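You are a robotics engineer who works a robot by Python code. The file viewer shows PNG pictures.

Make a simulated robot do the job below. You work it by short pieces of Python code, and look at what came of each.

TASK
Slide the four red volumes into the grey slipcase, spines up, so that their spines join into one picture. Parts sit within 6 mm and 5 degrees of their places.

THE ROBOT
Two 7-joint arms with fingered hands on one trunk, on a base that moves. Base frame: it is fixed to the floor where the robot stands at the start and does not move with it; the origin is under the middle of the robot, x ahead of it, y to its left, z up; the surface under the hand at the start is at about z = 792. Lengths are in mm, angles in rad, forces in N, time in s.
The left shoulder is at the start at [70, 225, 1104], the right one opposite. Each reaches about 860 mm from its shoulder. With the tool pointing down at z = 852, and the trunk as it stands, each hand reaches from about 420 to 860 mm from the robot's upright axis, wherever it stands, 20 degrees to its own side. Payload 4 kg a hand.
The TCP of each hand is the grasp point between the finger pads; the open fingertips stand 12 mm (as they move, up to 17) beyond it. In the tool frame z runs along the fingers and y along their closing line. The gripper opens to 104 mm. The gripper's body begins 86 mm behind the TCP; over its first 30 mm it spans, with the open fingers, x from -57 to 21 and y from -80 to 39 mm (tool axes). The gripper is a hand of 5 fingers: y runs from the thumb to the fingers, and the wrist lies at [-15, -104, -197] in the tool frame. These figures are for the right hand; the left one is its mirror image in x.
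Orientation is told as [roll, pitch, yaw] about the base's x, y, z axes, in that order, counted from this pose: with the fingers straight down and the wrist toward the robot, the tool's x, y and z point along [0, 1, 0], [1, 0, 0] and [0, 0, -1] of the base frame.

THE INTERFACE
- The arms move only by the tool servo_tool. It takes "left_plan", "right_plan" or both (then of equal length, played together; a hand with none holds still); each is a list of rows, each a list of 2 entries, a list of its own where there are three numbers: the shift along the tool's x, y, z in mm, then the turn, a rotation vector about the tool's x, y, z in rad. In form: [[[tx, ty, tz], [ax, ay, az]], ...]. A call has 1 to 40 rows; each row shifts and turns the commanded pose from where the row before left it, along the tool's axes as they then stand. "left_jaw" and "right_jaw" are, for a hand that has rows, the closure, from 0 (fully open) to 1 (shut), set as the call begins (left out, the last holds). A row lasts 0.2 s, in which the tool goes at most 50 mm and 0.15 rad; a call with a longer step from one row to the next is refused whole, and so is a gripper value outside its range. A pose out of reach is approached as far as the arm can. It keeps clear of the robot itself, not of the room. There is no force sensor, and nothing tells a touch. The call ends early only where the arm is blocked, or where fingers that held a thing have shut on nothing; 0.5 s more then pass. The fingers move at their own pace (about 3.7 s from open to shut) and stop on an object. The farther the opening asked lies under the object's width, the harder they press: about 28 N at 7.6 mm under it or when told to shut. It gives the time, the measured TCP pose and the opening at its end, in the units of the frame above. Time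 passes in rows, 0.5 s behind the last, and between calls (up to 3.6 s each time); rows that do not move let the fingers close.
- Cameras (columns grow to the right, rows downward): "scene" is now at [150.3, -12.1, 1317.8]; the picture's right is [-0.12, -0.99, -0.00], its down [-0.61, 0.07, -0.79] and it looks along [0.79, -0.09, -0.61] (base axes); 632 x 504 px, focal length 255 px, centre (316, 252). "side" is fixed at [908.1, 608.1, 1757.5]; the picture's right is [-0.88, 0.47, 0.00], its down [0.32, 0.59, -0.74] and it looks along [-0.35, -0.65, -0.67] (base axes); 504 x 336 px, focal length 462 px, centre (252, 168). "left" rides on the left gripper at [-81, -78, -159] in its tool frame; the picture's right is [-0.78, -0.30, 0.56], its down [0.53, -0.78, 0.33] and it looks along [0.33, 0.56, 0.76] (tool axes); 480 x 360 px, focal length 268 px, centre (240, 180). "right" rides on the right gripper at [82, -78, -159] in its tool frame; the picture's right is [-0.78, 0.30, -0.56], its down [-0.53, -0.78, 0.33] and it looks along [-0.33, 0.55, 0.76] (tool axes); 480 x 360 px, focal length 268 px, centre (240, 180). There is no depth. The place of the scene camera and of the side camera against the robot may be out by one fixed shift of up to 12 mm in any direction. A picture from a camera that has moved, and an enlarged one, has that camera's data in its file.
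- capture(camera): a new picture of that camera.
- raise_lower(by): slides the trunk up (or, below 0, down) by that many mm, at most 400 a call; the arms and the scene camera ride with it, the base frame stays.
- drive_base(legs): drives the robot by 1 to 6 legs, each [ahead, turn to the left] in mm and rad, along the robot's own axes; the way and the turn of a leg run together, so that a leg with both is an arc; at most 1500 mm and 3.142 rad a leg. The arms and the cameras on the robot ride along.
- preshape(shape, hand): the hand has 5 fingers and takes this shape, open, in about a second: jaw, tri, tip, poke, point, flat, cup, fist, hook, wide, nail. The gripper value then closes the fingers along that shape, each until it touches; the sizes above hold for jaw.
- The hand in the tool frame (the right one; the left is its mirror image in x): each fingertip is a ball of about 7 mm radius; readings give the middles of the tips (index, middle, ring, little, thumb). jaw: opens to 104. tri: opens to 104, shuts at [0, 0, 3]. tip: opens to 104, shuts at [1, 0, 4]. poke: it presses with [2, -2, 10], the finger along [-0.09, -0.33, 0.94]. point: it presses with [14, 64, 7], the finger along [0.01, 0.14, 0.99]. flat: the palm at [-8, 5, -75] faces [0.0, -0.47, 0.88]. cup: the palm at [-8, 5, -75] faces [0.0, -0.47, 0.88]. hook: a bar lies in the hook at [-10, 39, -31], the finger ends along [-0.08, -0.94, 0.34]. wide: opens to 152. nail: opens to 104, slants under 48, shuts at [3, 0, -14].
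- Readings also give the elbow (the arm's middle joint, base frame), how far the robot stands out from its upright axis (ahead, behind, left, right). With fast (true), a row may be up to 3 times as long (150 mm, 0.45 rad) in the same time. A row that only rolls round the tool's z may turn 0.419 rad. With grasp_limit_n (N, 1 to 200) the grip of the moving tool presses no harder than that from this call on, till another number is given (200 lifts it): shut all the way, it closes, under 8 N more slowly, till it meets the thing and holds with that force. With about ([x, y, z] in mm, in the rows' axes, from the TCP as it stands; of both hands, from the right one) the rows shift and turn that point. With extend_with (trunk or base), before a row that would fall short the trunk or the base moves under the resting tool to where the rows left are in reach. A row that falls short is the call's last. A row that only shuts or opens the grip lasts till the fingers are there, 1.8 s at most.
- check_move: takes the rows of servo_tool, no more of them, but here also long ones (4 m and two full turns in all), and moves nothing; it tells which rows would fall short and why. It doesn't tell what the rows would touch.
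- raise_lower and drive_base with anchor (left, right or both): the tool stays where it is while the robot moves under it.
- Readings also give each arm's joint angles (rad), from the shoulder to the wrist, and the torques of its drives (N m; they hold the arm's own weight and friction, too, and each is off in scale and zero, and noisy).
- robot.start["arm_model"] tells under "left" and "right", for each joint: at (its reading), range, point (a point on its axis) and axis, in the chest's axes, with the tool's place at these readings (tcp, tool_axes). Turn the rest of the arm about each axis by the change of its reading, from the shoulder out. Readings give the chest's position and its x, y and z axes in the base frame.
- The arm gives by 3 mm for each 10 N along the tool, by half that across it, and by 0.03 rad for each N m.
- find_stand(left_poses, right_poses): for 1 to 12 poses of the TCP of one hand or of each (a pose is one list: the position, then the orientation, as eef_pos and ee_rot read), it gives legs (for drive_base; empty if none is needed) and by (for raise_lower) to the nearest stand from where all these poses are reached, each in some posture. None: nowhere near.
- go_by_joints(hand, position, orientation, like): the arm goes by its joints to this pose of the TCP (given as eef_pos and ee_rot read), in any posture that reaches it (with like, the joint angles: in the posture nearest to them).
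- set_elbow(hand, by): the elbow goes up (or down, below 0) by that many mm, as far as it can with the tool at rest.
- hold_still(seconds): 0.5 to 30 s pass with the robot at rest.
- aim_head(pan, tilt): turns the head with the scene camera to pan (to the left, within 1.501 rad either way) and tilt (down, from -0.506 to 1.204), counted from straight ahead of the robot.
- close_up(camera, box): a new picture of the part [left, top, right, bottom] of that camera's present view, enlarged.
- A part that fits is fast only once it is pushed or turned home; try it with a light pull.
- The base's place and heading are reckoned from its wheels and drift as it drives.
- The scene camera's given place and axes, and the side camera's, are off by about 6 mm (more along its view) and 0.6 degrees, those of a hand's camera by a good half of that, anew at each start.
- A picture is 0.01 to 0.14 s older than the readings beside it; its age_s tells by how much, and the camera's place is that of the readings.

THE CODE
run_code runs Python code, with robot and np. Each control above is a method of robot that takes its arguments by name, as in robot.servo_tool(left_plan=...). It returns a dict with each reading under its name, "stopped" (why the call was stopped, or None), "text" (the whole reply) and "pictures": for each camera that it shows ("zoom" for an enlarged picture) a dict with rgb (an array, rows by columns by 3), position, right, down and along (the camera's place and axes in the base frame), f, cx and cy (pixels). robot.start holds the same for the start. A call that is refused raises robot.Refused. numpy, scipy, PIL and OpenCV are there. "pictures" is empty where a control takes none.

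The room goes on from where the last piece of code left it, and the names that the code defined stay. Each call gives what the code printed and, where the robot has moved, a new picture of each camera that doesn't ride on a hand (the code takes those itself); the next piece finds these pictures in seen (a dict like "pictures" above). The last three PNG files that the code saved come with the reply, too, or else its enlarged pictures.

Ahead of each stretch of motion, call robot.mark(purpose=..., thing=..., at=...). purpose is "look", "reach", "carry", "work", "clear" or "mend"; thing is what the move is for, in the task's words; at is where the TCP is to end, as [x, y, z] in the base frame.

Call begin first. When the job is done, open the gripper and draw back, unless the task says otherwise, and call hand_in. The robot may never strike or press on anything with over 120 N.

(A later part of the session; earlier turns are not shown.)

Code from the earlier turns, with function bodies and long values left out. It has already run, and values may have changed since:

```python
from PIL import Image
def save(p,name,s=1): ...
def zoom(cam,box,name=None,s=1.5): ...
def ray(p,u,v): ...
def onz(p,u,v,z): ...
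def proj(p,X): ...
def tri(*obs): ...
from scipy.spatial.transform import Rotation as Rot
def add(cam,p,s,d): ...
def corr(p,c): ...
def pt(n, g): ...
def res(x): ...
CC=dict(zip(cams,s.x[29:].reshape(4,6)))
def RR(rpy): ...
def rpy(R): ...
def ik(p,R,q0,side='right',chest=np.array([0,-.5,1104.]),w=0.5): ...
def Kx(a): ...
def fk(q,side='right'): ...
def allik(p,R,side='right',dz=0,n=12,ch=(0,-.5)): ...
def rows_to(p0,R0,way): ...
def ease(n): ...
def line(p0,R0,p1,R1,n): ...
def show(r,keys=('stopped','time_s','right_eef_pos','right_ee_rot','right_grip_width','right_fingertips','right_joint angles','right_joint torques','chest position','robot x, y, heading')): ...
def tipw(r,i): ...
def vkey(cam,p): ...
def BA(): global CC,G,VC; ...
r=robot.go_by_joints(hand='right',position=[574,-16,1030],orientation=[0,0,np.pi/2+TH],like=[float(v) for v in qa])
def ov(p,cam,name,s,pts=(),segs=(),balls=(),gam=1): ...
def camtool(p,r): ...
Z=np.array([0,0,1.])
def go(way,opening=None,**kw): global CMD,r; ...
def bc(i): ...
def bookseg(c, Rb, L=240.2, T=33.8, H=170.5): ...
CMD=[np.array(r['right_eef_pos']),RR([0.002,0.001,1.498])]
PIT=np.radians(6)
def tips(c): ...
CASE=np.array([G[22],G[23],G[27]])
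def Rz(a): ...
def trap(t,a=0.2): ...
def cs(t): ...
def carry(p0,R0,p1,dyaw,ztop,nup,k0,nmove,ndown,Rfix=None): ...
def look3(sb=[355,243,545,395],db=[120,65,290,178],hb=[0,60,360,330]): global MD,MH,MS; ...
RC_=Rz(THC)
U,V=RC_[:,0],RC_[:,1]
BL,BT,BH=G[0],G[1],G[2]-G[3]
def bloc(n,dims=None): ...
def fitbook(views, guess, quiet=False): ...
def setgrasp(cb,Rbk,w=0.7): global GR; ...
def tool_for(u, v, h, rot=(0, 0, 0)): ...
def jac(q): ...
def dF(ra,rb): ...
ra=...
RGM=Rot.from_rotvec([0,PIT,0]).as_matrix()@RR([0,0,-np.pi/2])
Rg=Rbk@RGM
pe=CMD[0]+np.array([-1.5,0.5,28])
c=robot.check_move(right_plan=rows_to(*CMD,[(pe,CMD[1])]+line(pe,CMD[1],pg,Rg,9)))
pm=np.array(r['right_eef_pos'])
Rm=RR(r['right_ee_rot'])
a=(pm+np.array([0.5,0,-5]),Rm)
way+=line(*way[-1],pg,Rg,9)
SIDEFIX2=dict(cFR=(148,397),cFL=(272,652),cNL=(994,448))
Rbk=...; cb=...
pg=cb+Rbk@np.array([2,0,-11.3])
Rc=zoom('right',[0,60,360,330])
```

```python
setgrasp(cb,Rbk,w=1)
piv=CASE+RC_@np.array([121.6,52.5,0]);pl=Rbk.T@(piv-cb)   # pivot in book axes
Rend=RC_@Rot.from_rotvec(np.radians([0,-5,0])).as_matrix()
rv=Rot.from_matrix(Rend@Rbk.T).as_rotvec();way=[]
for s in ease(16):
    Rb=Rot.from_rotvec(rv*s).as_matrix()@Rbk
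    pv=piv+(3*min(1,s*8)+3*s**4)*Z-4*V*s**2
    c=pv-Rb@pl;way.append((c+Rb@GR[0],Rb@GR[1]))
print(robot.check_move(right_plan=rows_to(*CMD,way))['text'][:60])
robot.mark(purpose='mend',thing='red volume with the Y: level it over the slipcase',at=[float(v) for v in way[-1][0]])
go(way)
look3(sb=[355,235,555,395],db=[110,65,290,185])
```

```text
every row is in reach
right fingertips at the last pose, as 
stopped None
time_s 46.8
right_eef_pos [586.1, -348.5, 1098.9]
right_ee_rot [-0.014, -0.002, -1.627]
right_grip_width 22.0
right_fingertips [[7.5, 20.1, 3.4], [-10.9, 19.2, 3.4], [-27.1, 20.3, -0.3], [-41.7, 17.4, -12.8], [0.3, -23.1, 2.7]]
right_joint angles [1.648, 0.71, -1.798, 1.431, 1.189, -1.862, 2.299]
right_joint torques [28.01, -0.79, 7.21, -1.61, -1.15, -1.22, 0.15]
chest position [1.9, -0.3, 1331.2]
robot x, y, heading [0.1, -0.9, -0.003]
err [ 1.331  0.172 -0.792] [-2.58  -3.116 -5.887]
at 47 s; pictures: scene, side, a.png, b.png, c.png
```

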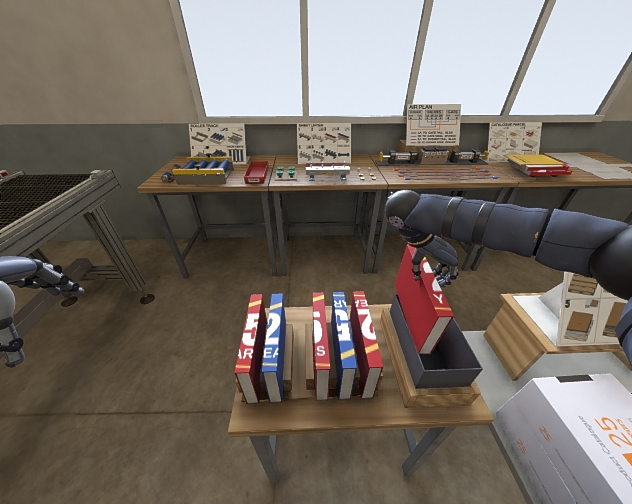

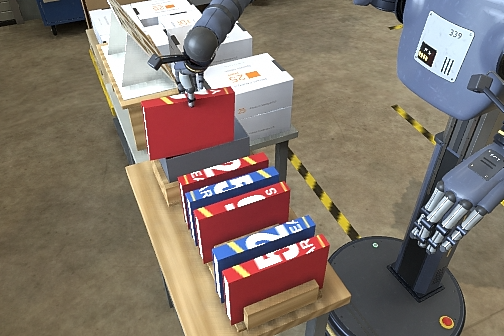

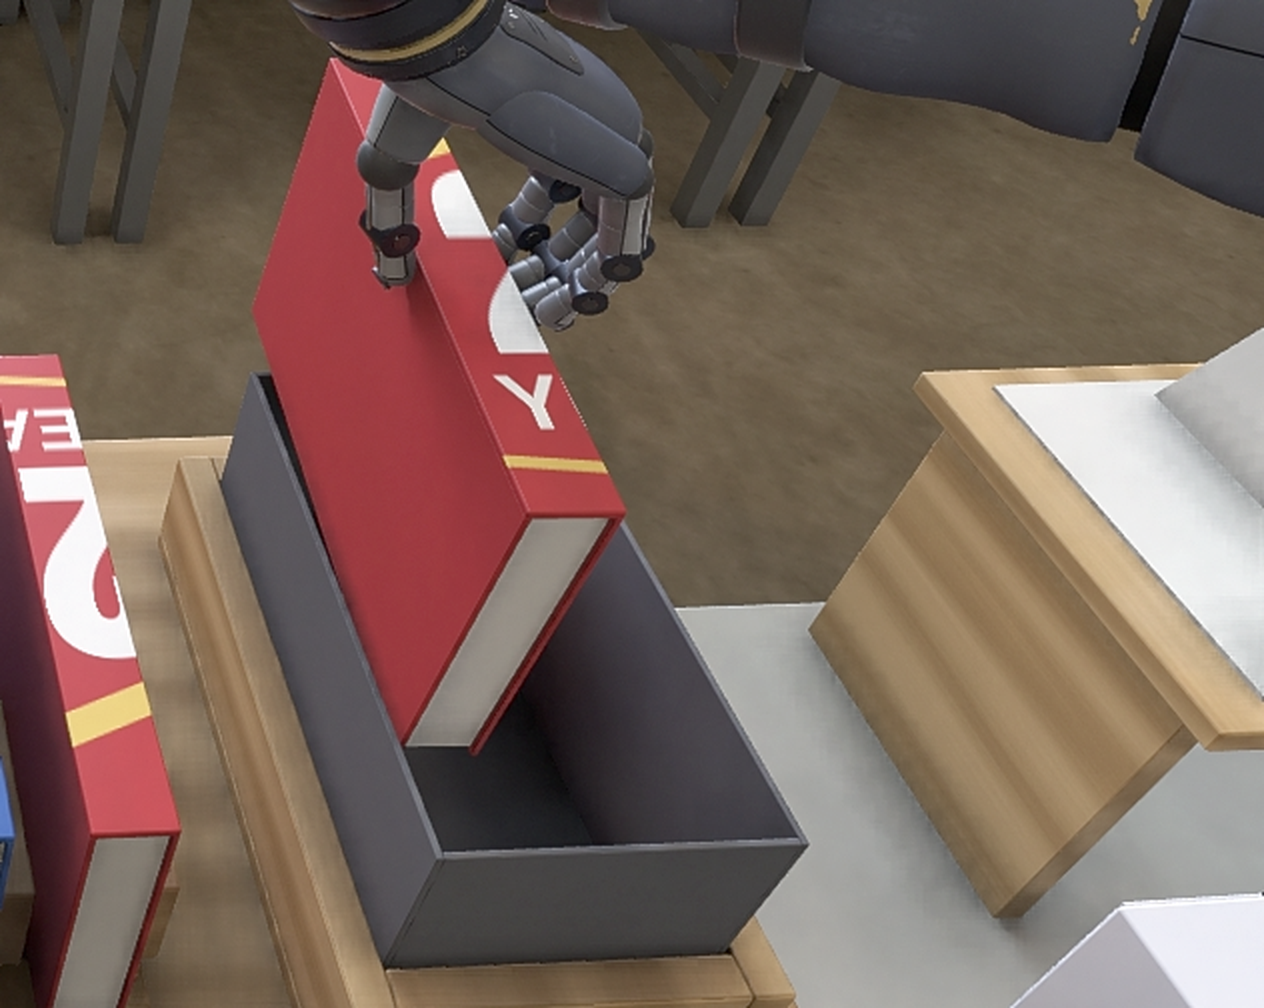

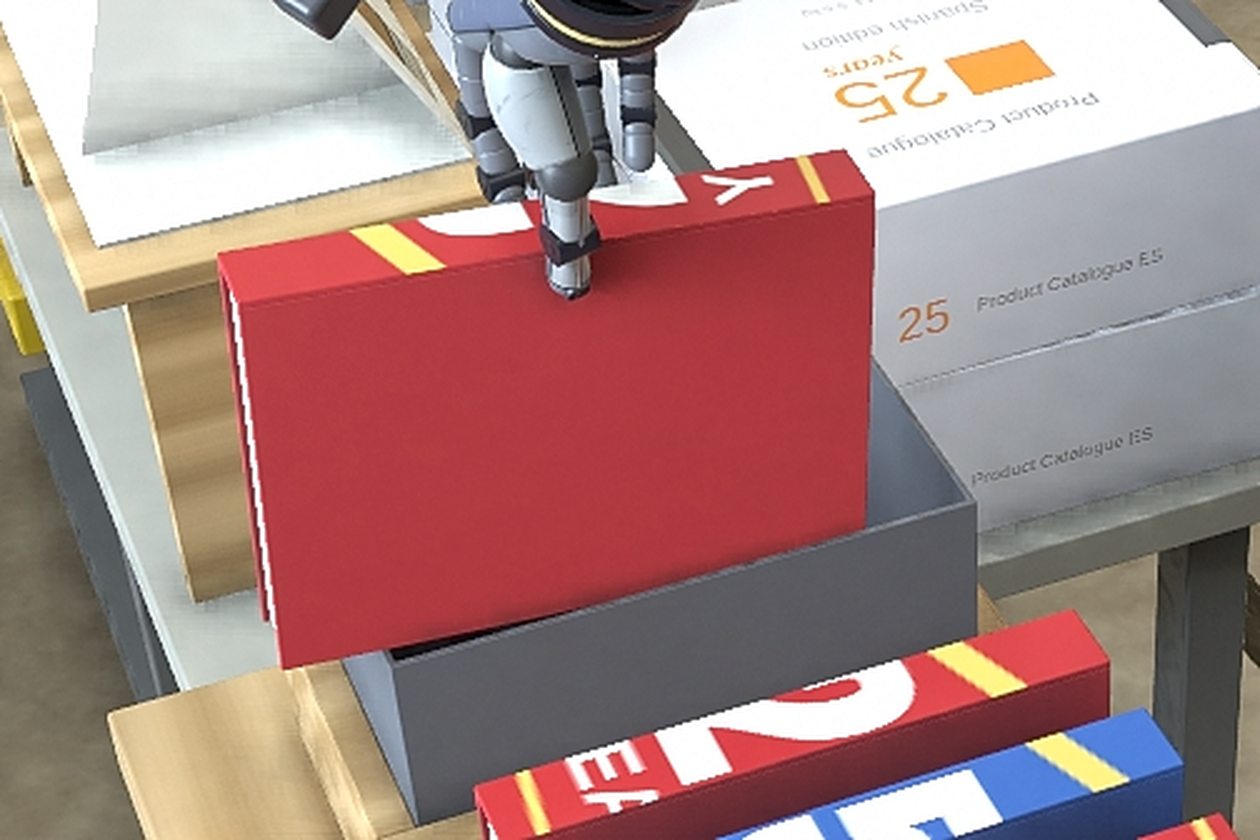

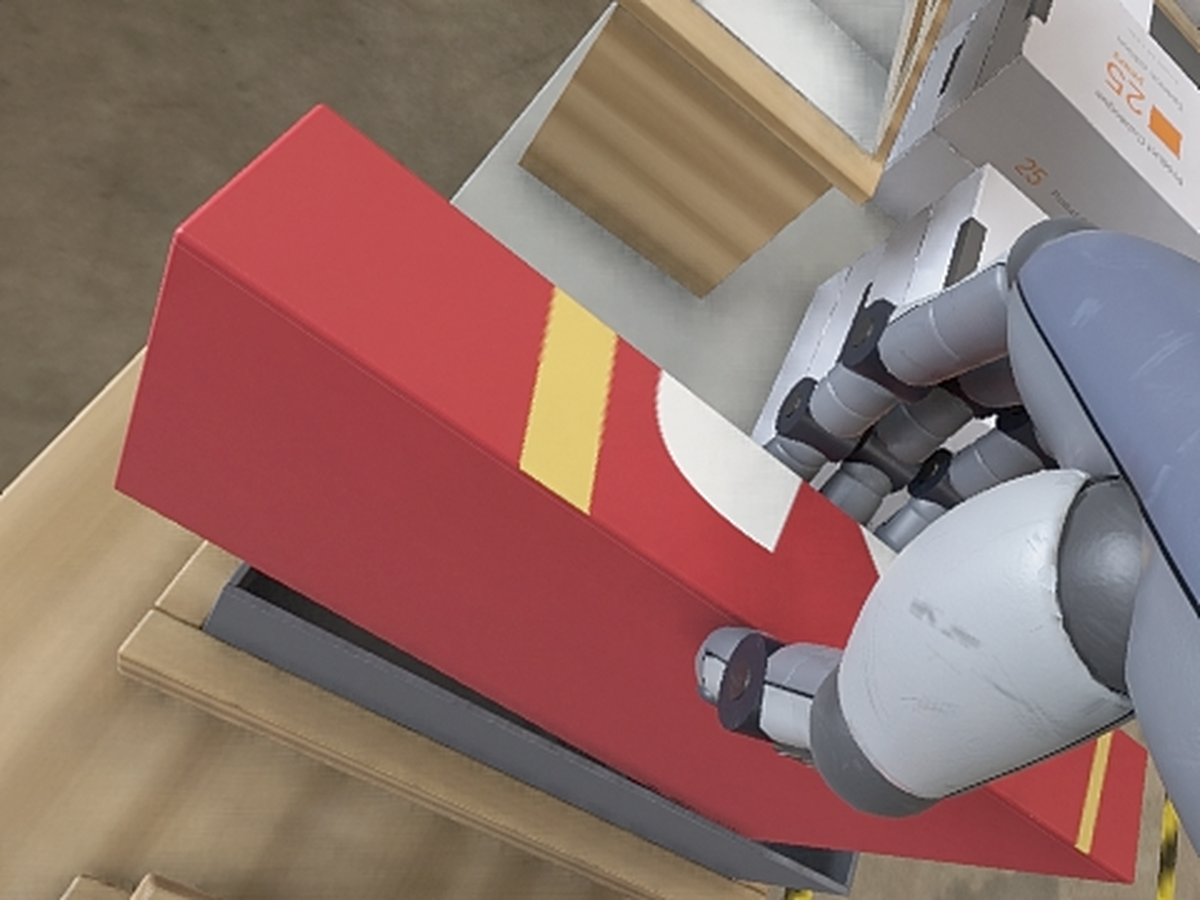

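```python
cb,Rbk=fitbook([('scene',MS,2,dict(FLb=(252,311),FL=(331,60),NL=(526,516),NR=(626,513),NRb=(476,757),cFL=(251,373),cNL=(437,861),cNR=(808,844),b6NR=(180,830),b6NL=(92,834))),
('side',MD,2.5,dict(FL=(240,304),FR=(217,254),NR=(845,149),NL=(875,193),FLb=(281,670),FRb=(262,621),cFL=(393,663),cNL=(976,500),b6NR=(1073,609),b6NL=(1110,661))),
('right',MH,2.5,dict(FR=(322,103),FL=(174,234),FLb=(114,487),NL=(1133,884),NR=(1147,750),cFL=(224,586),cNL=(846,893)))],[30,50,170])
```

```text
rms 0.94 max 2.44 top centre [ 33.175  48.933 165.486] [0.198 0.279 0.298] rot deg [-0.194 -3.597 -1.733] [0.118 0.076 0.084] dims [240.367  33.588 170.503]
FLb [164.3  61.4   2.8]
FRb [163.2  27.8   2.9]
NLb [-75.5  68.6 -12.3]
NRb [-76.5  35.  -12.2]
FL [153.6  62.1 173. ]
FR [152.6  28.5 173.1]
NL [-86.2  69.3 157.9]
NR [-87.2  35.8 158. ]
at 47 s; pictures: none, as the robot has not moved
```

```python
def tool_near(un,v,hn,rot):
    # pose by the middle of the near lower edge
    Rb=RC_@Rot.from_rotvec(np.radians(rot)).as_matrix();c=CASE+RC_@np.array([un,v,hn])-Rb@np.array([-BL/2,0,-BH])
    return (c+Rb@GR[0],Rb@GR[1])
setgrasp(cb,Rbk,w=0.6)
a=tool_near(-78,48.5,-8,(0,-4,0));b=tool_near(-121.8,48,-9,(0,-4,0))
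robot.mark(purpose='mend',thing='red volume with the Y: near end against the slipcase wall',at=[float(v) for v in b[0]])
go(line(*CMD,*a,3)+line(*a,*b,8))
look3()
```

```text
stopped None
time_s 50.1
right_eef_pos [537.7, -344.4, 1103.3]
right_ee_rot [-0.014, -0.002, -1.595]
right_grip_width 22.1
right_fingertips [[7.5, 20.1, 3.4], [-10.9, 19.2, 3.4], [-27.1, 20.3, -0.3], [-41.7, 17.4, -12.8], [0.4, -23.3, 2.8]]
right_joint angles [1.714, 0.817, -1.861, 1.681, 1.234, -1.88, 2.409]
right_joint torques [26.31, -0.59, 7.39, -1.1, -0.87, -1.53, 0.08]
chest position [1.8, -0.5, 1331.7]
robot x, y, heading [0.1, -0.9, -0.003]
err [-0.639  1.581 -0.187] [-4.376  3.955 -4.232]
at 50 s; pictures: scene, side, a.png, b.png, c.png
```

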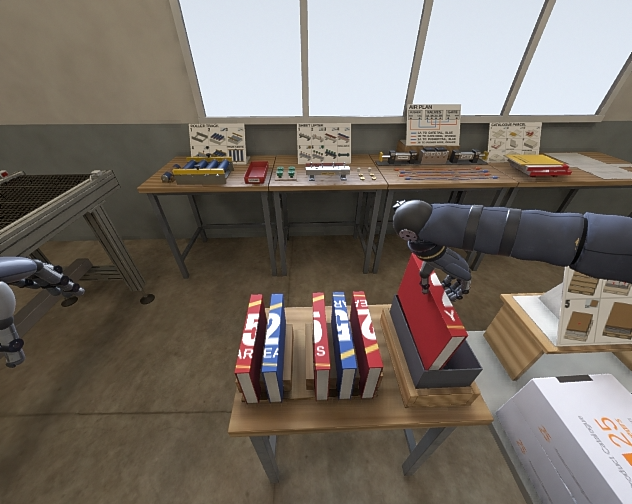

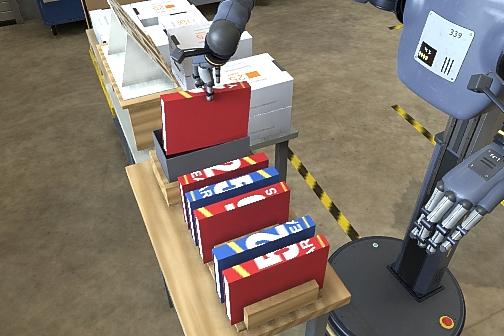

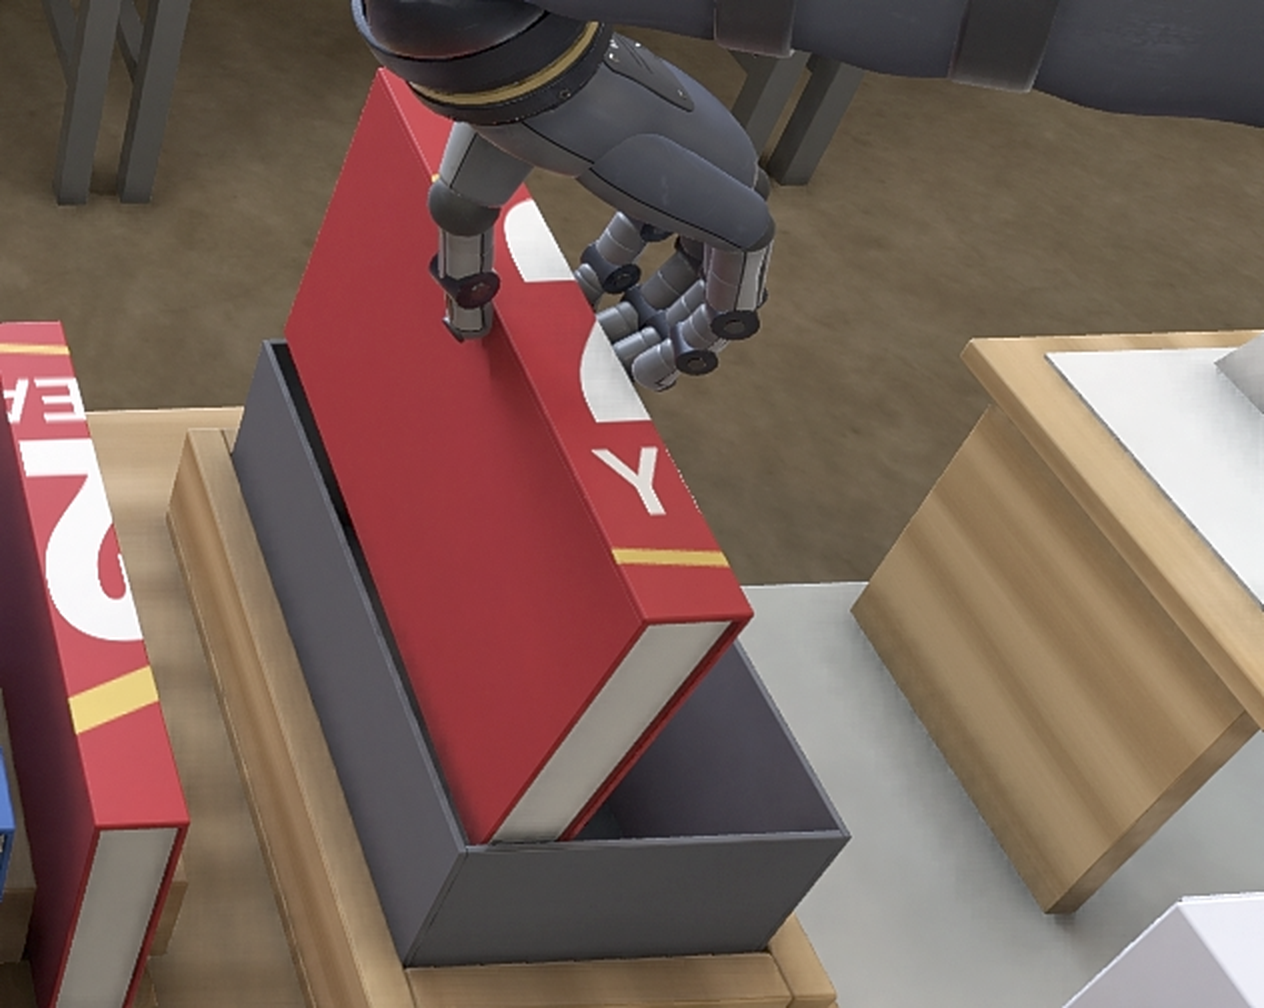

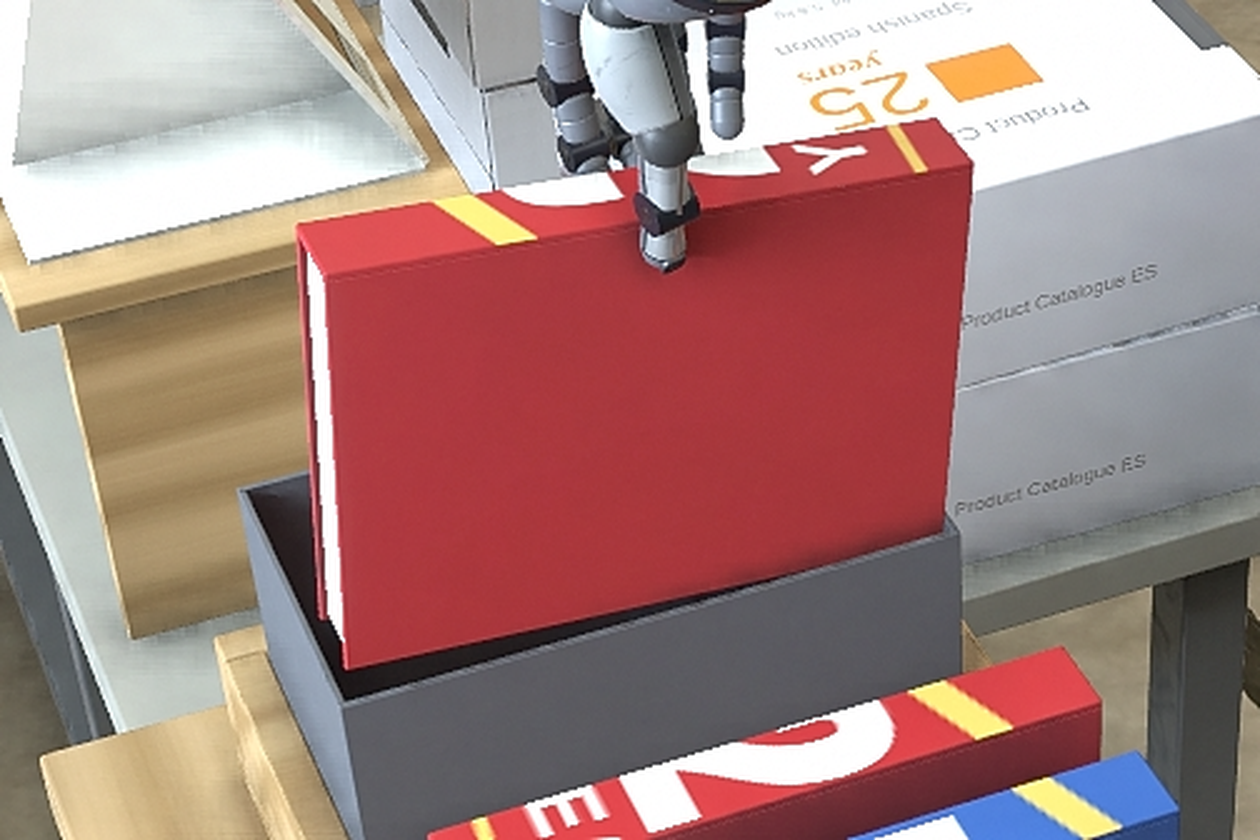

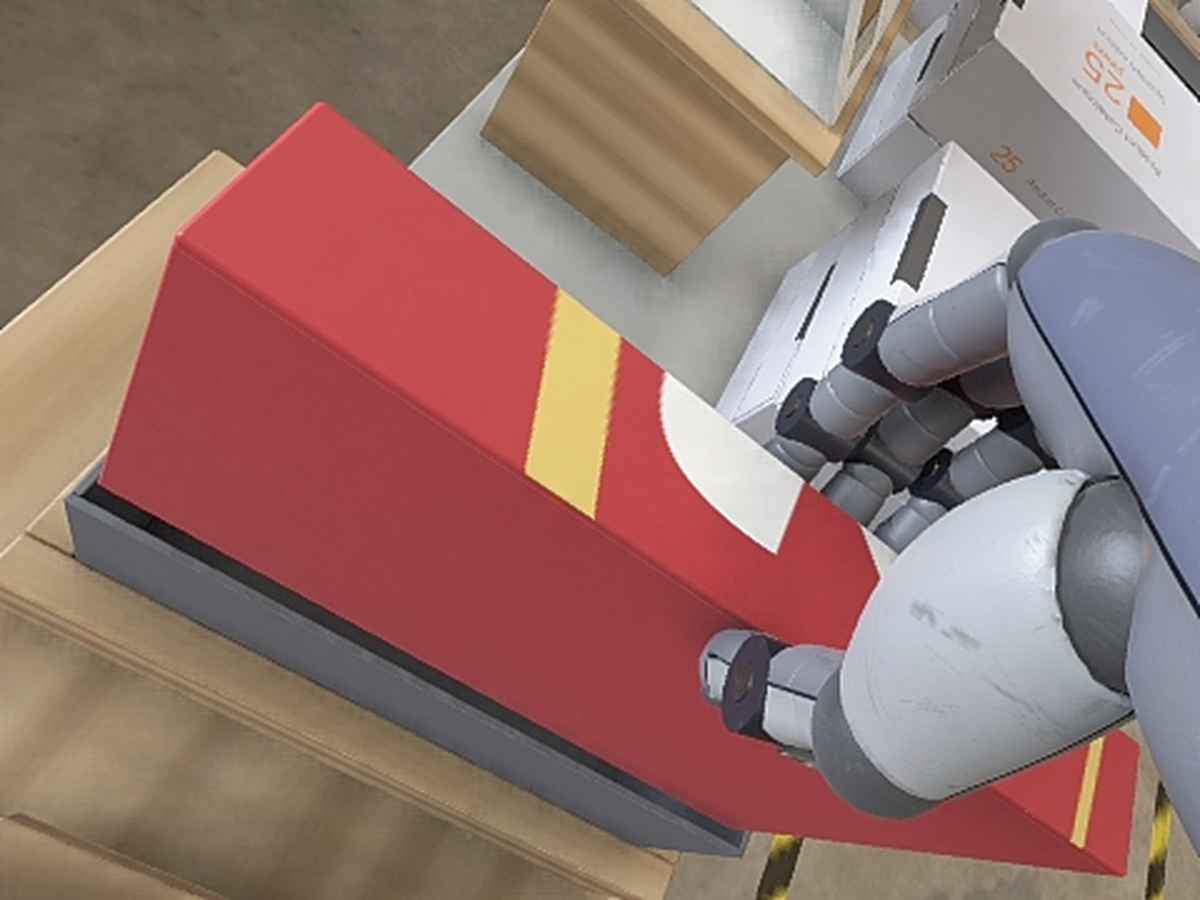

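```python
cb,Rbk=fitbook([('scene',MS,2,dict(FL=(380,69),FLb=(284,330),NL=(643,619),NR=(754,615),cFL=(263,340),cNL=(461,854),cNR=(851,836),b6NR=(190,822))),
('side',MD,2.5,dict(FR=(296,226),FL=(326,276),NR=(938,117),NL=(973,162),FLb=(344,671),FRb=(319,620),cFR=(237,487),cFL=(342,705),cNL=(961,530))),
('right',MH,2.5,dict(FR=(322,101),FL=(175,235),FLb=(98,483),NL=(1126,877),NR=(1140,745),cFL=(65,500),cNL=(741,857)))],[0,47,180])
def farcorner(name='c.png',gam=.6,v=52):
    q=corr(robot.capture(camera='right')['pictures']['right'],CC['right'])
    u0,v0=proj(q,CASE+RC_@np.array([120,v+12,0]));u0=max(u0,40)
    a=zoom('right',[u0-40,v0-30,u0+40,v0+30])
    q=corr(robot.start['pictures']['side'],CC['side']);u0,v0=proj(q,CASE+RC_@np.array([112,v,0]))
    b=zoom('side',[u0-42,v0-28,u0+42,v0+28])
    A=a['rgb'][12:348,60:420];B=b['rgb'][:,72:432]
    im=Image.fromarray((255*(np.hstack([A,B])/255.)**gam).astype(np.uint8));im.resize((im.width*2,im.height*2),Image.LANCZOS).save(name)
farcorner()
```

```text
rms 0.87 max 1.89 top centre [-15.479  48.285 170.168] [0.194 0.273 0.3  ] rot deg [-0.058 -5.12   0.749] [0.129 0.076 0.085] dims [240.449  33.445 170.584]
FLb [119.3  66.5  11. ]
FRb [119.7  33.1  11. ]
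NLb [-120.2   63.4  -10.5]
NRb [-119.8   29.9  -10.4]
FL [104.   66.6 180.9]
FR [104.5  33.1 180.9]
NL [-135.4   63.4  159.4]
NR [-135.    30.   159.5]
at 50 s; pictures: c.png
```

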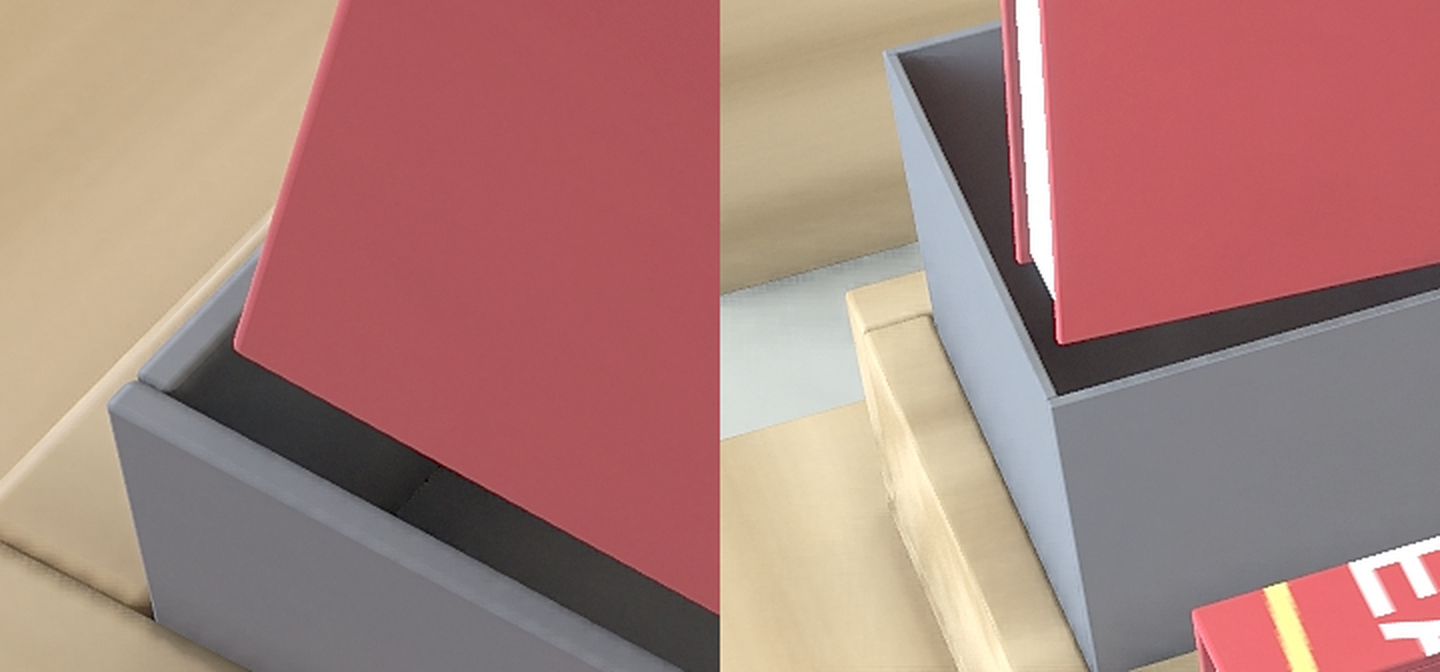

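```python
setgrasp(cb,Rbk,w=1)
go(line(*CMD,*tool_near(-121.8,47.5,-12,(0,-1.2,0)),6))
look3()
```

```text
stopped None
time_s 51.5
right_eef_pos [548.1, -346.7, 1096.0]
right_ee_rot [-0.077, 0.002, -1.604]
right_grip_width 22.1
right_fingertips [[7.5, 20.1, 3.4], [-10.9, 19.2, 3.4], [-27.1, 20.3, -0.3], [-41.7, 17.4, -12.8], [0.4, -23.3, 2.8]]
right_joint angles [1.745, 0.756, -1.941, 1.567, 1.309, -1.84, 2.347]
right_joint torques [26.55, -1.62, 7.18, -2.08, -0.93, -1.49, 0.0]
chest position [1.8, -0.4, 1331.1]
robot x, y, heading [0.1, -0.9, -0.003]
err [0.245 0.809 1.82 ] [-4.882 -1.275  0.15 ]
at 52 s; pictures: scene, side, a.png, b.png, c.png
```

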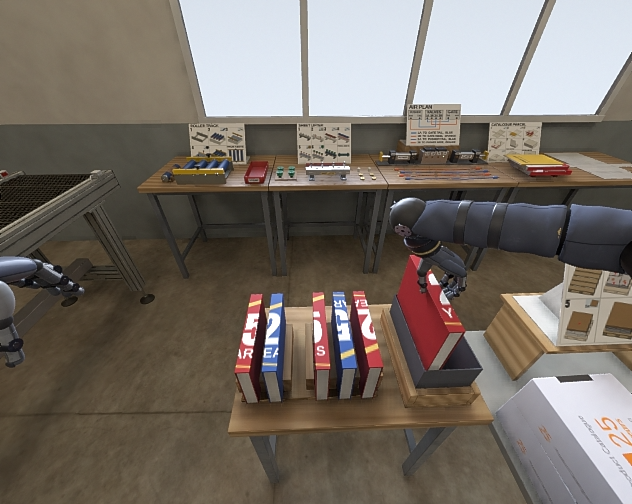

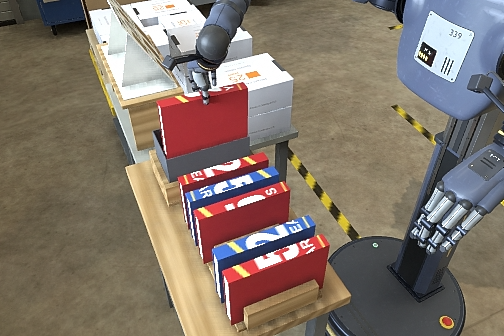

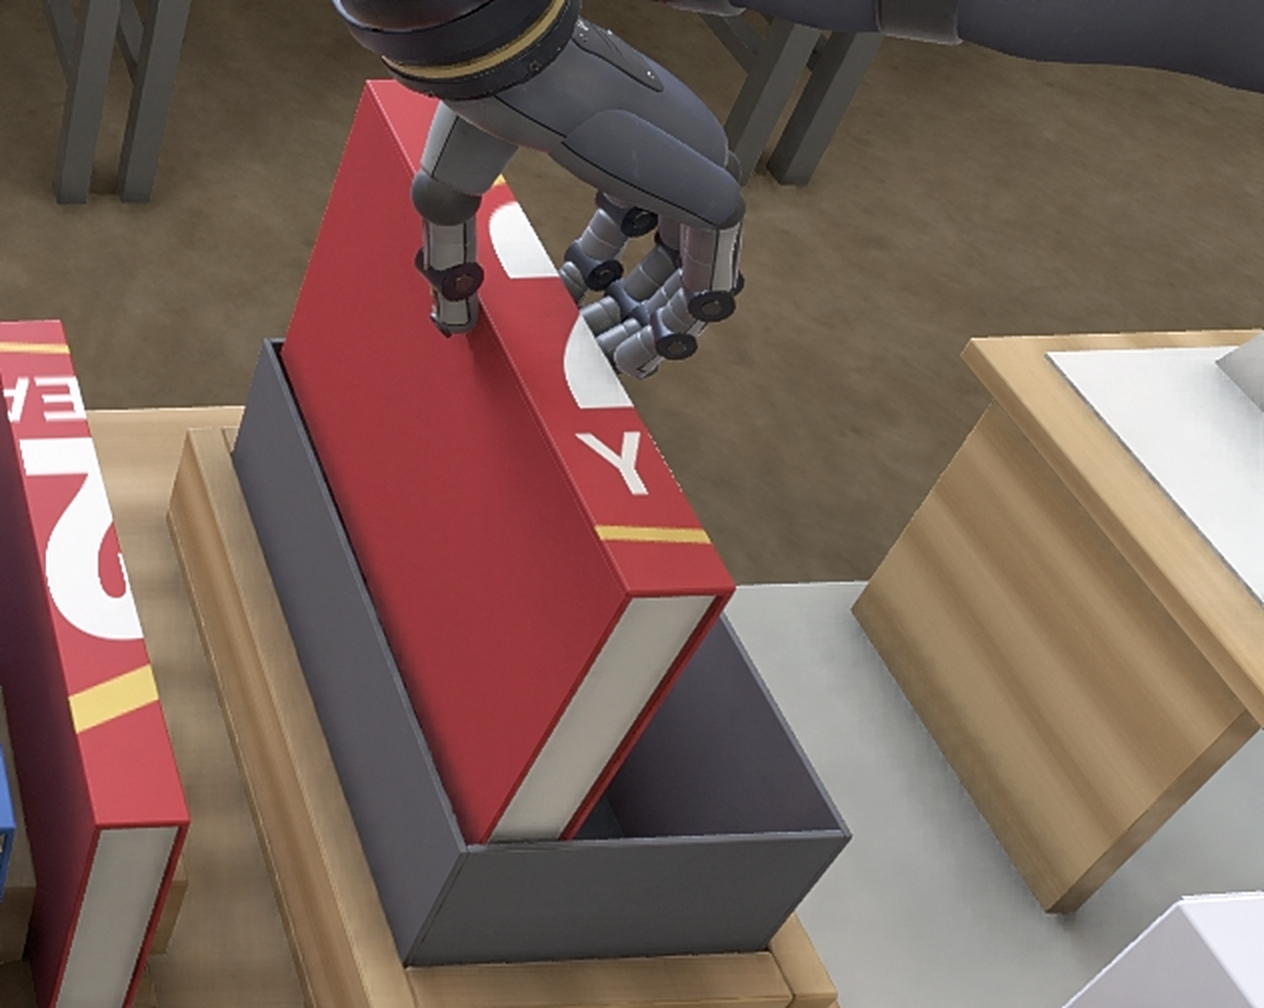

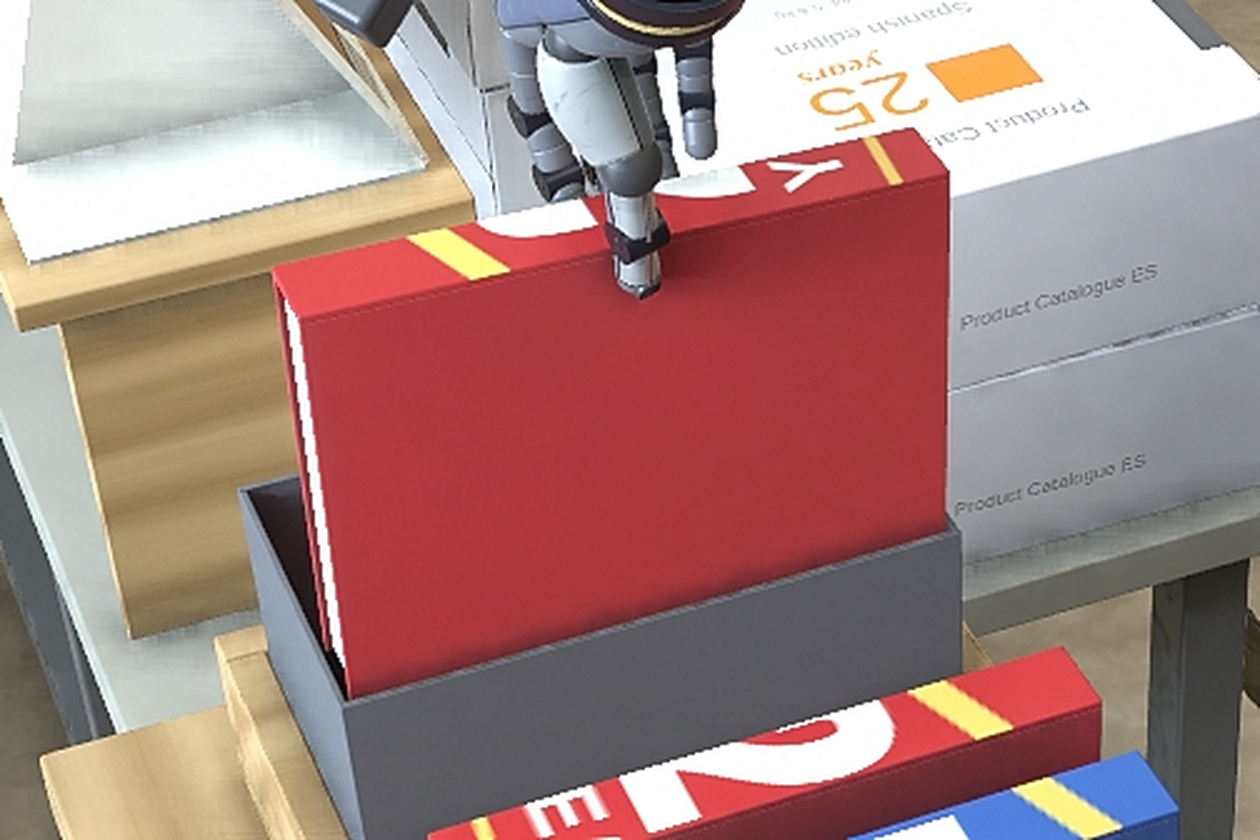

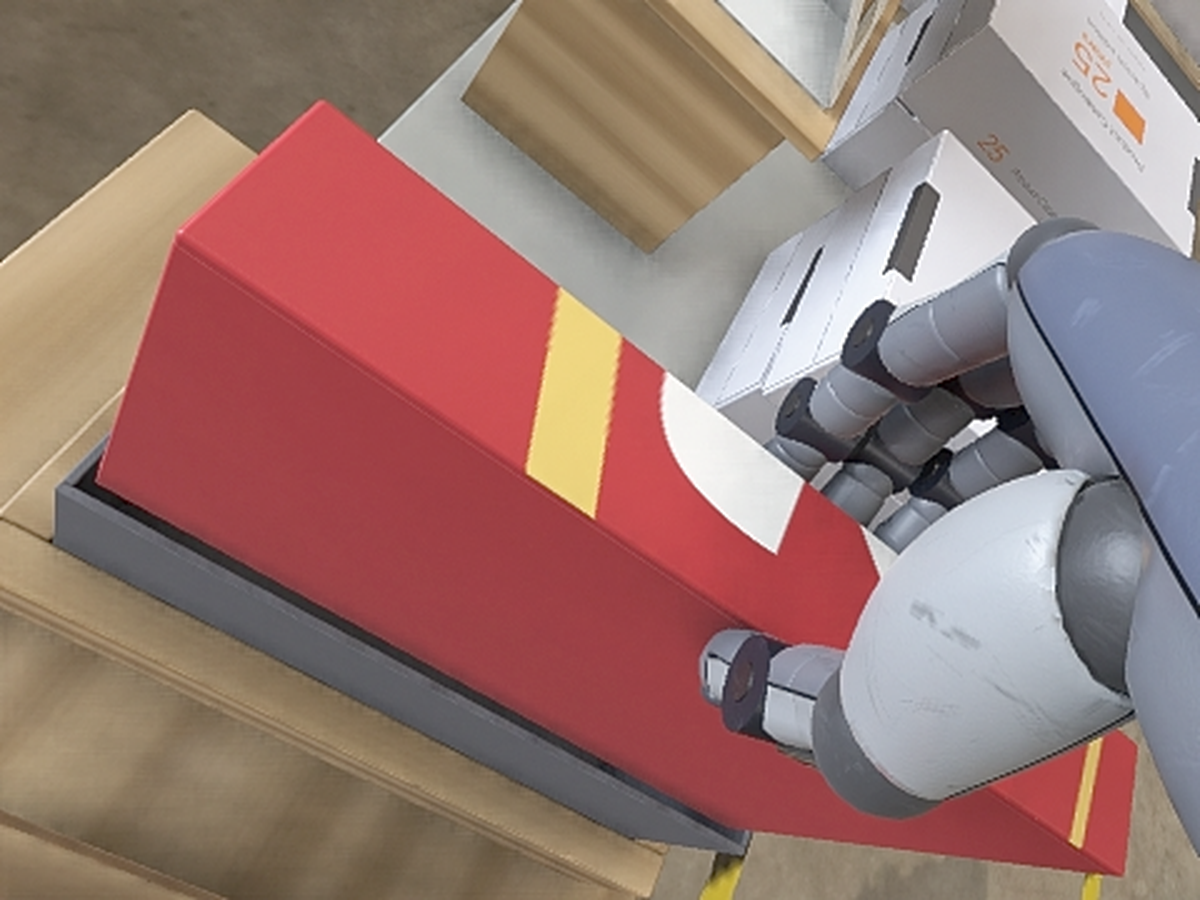

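```python
SIDEFIX=dict(cFR=(237,487),cFL=(342,705),cNL=(961,530))
cb,Rbk=fitbook([('scene',MS,2,dict(FL=(367,81),FLb=(280,351),NL=(627,593),NR=(736,589),cFL=(263,339),cNL=(462,853),cNR=(852,836),b6NR=(190,821))),
('side',MD,2.5,dict(FR=(271,268),FL=(301,319),NR=(915,127),NL=(950,172),FLb=(349,698),**SIDEFIX)),
('right',MH,2.5,dict(FR=(323,99),FL=(176,234),FLb=(95,482),NL=(1124,876),NR=(1138,745),cFL=(55,487),cNL=(742,854)))],[0,47,180])
farcorner()
```

```text
rms 0.79 max 1.97 top centre [ -5.692  47.811 161.862] [0.192 0.27  0.301] rot deg [ 0.057 -1.676  0.241] [0.135 0.079 0.088] dims [240.335  33.438 169.639]
FLb [119.3  65.2  -4.2]
FRb [119.5  31.8  -4.2]
NLb [-120.9   64.2  -11.2]
NRb [-120.8   30.8  -11.2]
FL [114.4  65.  165.4]
FR [114.5  31.6 165.4]
NL [-125.9   64.   158.4]
NR [-125.7   30.6  158.3]
at 52 s; pictures: c.png
```

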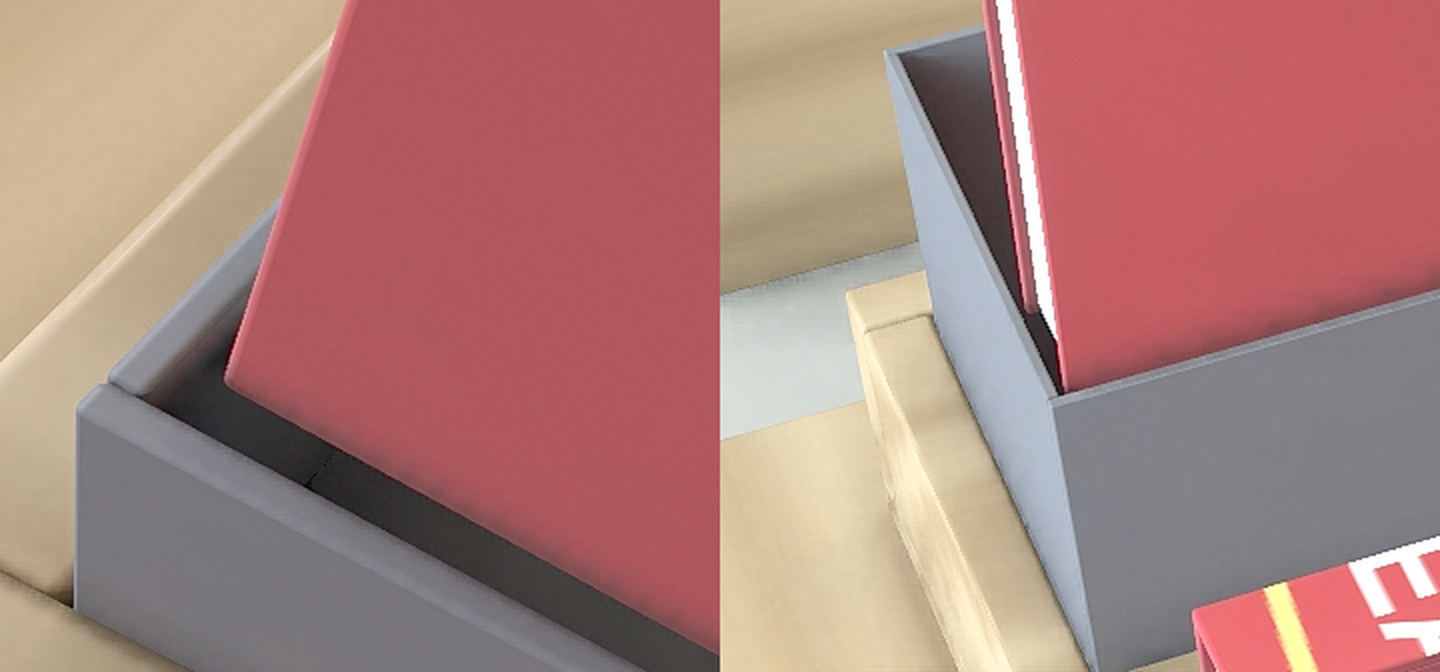

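```python
import cv2
def spine_mask(p):
    Rb=CMD[1]@GR[1].T;c=CMD[0]-Rb@GR[0];sg=np.sign((Rb.T@CMD[1][:,0])[0])
    P=[c+Rb@np.array([sg*u,v,0]) for u,v in ((12,-13),(116,-13),(116,13),(12,13))]
    m=np.zeros(p['rgb'].shape[:2],np.uint8);cv2.fillPoly(m,[proj(corr(p,CC['right']),P).astype(np.int32)],1);return m
def handimg():
    p=zoom('right',[0,60,360,330]);a=p['rgb'].astype(np.float32)+3
    return p,cv2.GaussianBlur(a[...,1]/a[...,0],(0,0),1.2)
def slipref():
    global REF
    p,g=handimg();REF=(g,spine_mask(p))
def slip():
    p,g=handimg();g0,m=REF;ys,xs=np.nonzero(m);best=None
    for dy in range(-14,15):
        for dx in range(-14,15):
            e=np.std(g[np.clip(ys+dy,0,359),np.clip(xs+dx,0,479)]-g0[ys,xs])
            if best is None or e<best[0]: best=(e,dx,dy)
    return best
def gq(way,**kw):
    import io,contextlib
    with contextlib.redirect_stdout(io.StringIO()): go(way,**kw)
    print('t',r['time_s'],'pos',r['right_eef_pos'],'err',np.array(r['right_eef_pos'])-CMD[0],r['stopped'] or '')
def stages(lst):
    slipref();r0=r
    for tp,n in lst:
        gq(line(*CMD,*tp,n));F=dF(r0,r);s=slip();print('   dF',F,'slip px',s)
        if r['stopped'] or F[2]>6 or np.hypot(*s[1:])>5 or r['right_eef_pos'][2]-CMD[0][2]>5: print('HALT');return False
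    return True
setgrasp(cb,Rbk,w=1)
robot.mark(purpose='carry',thing='red volume with the Y into the grey slipcase',at=[float(v) for v in tool_for(0,52.4,-143.3)[0]])
ok=stages([(tool_for(-0.5,49,-30,(0,-.2,0)),5),(tool_for(0,50.5,-80),6),(tool_for(0,51.5,-135),7)])
look3(sb=[365,275,525,403],db=[135,85,280,182])
```

```text
t 52.8 pos [552.8, -346.2, 1073.6] err [-0.085  0.512  0.746] 
   dF [0.105 0.334 0.232] slip px (np.float32(0.014339656), 0, 0)
t 54.4 pos [552.0, -343.9, 1024.1] err [-1.463  1.351  1.258] 
   dF [0.462 0.531 1.071] slip px (np.float32(0.016035045), 1, 1)
t 56.3 pos [552.7, -344.1, 968.9] err [-0.837  0.153  1.058] 
   dF [0.541 1.125 1.27 ] slip px (np.float32(0.011764684), 1, 2)
at 56 s; pictures: scene, side, a.png, b.png, c.png
```

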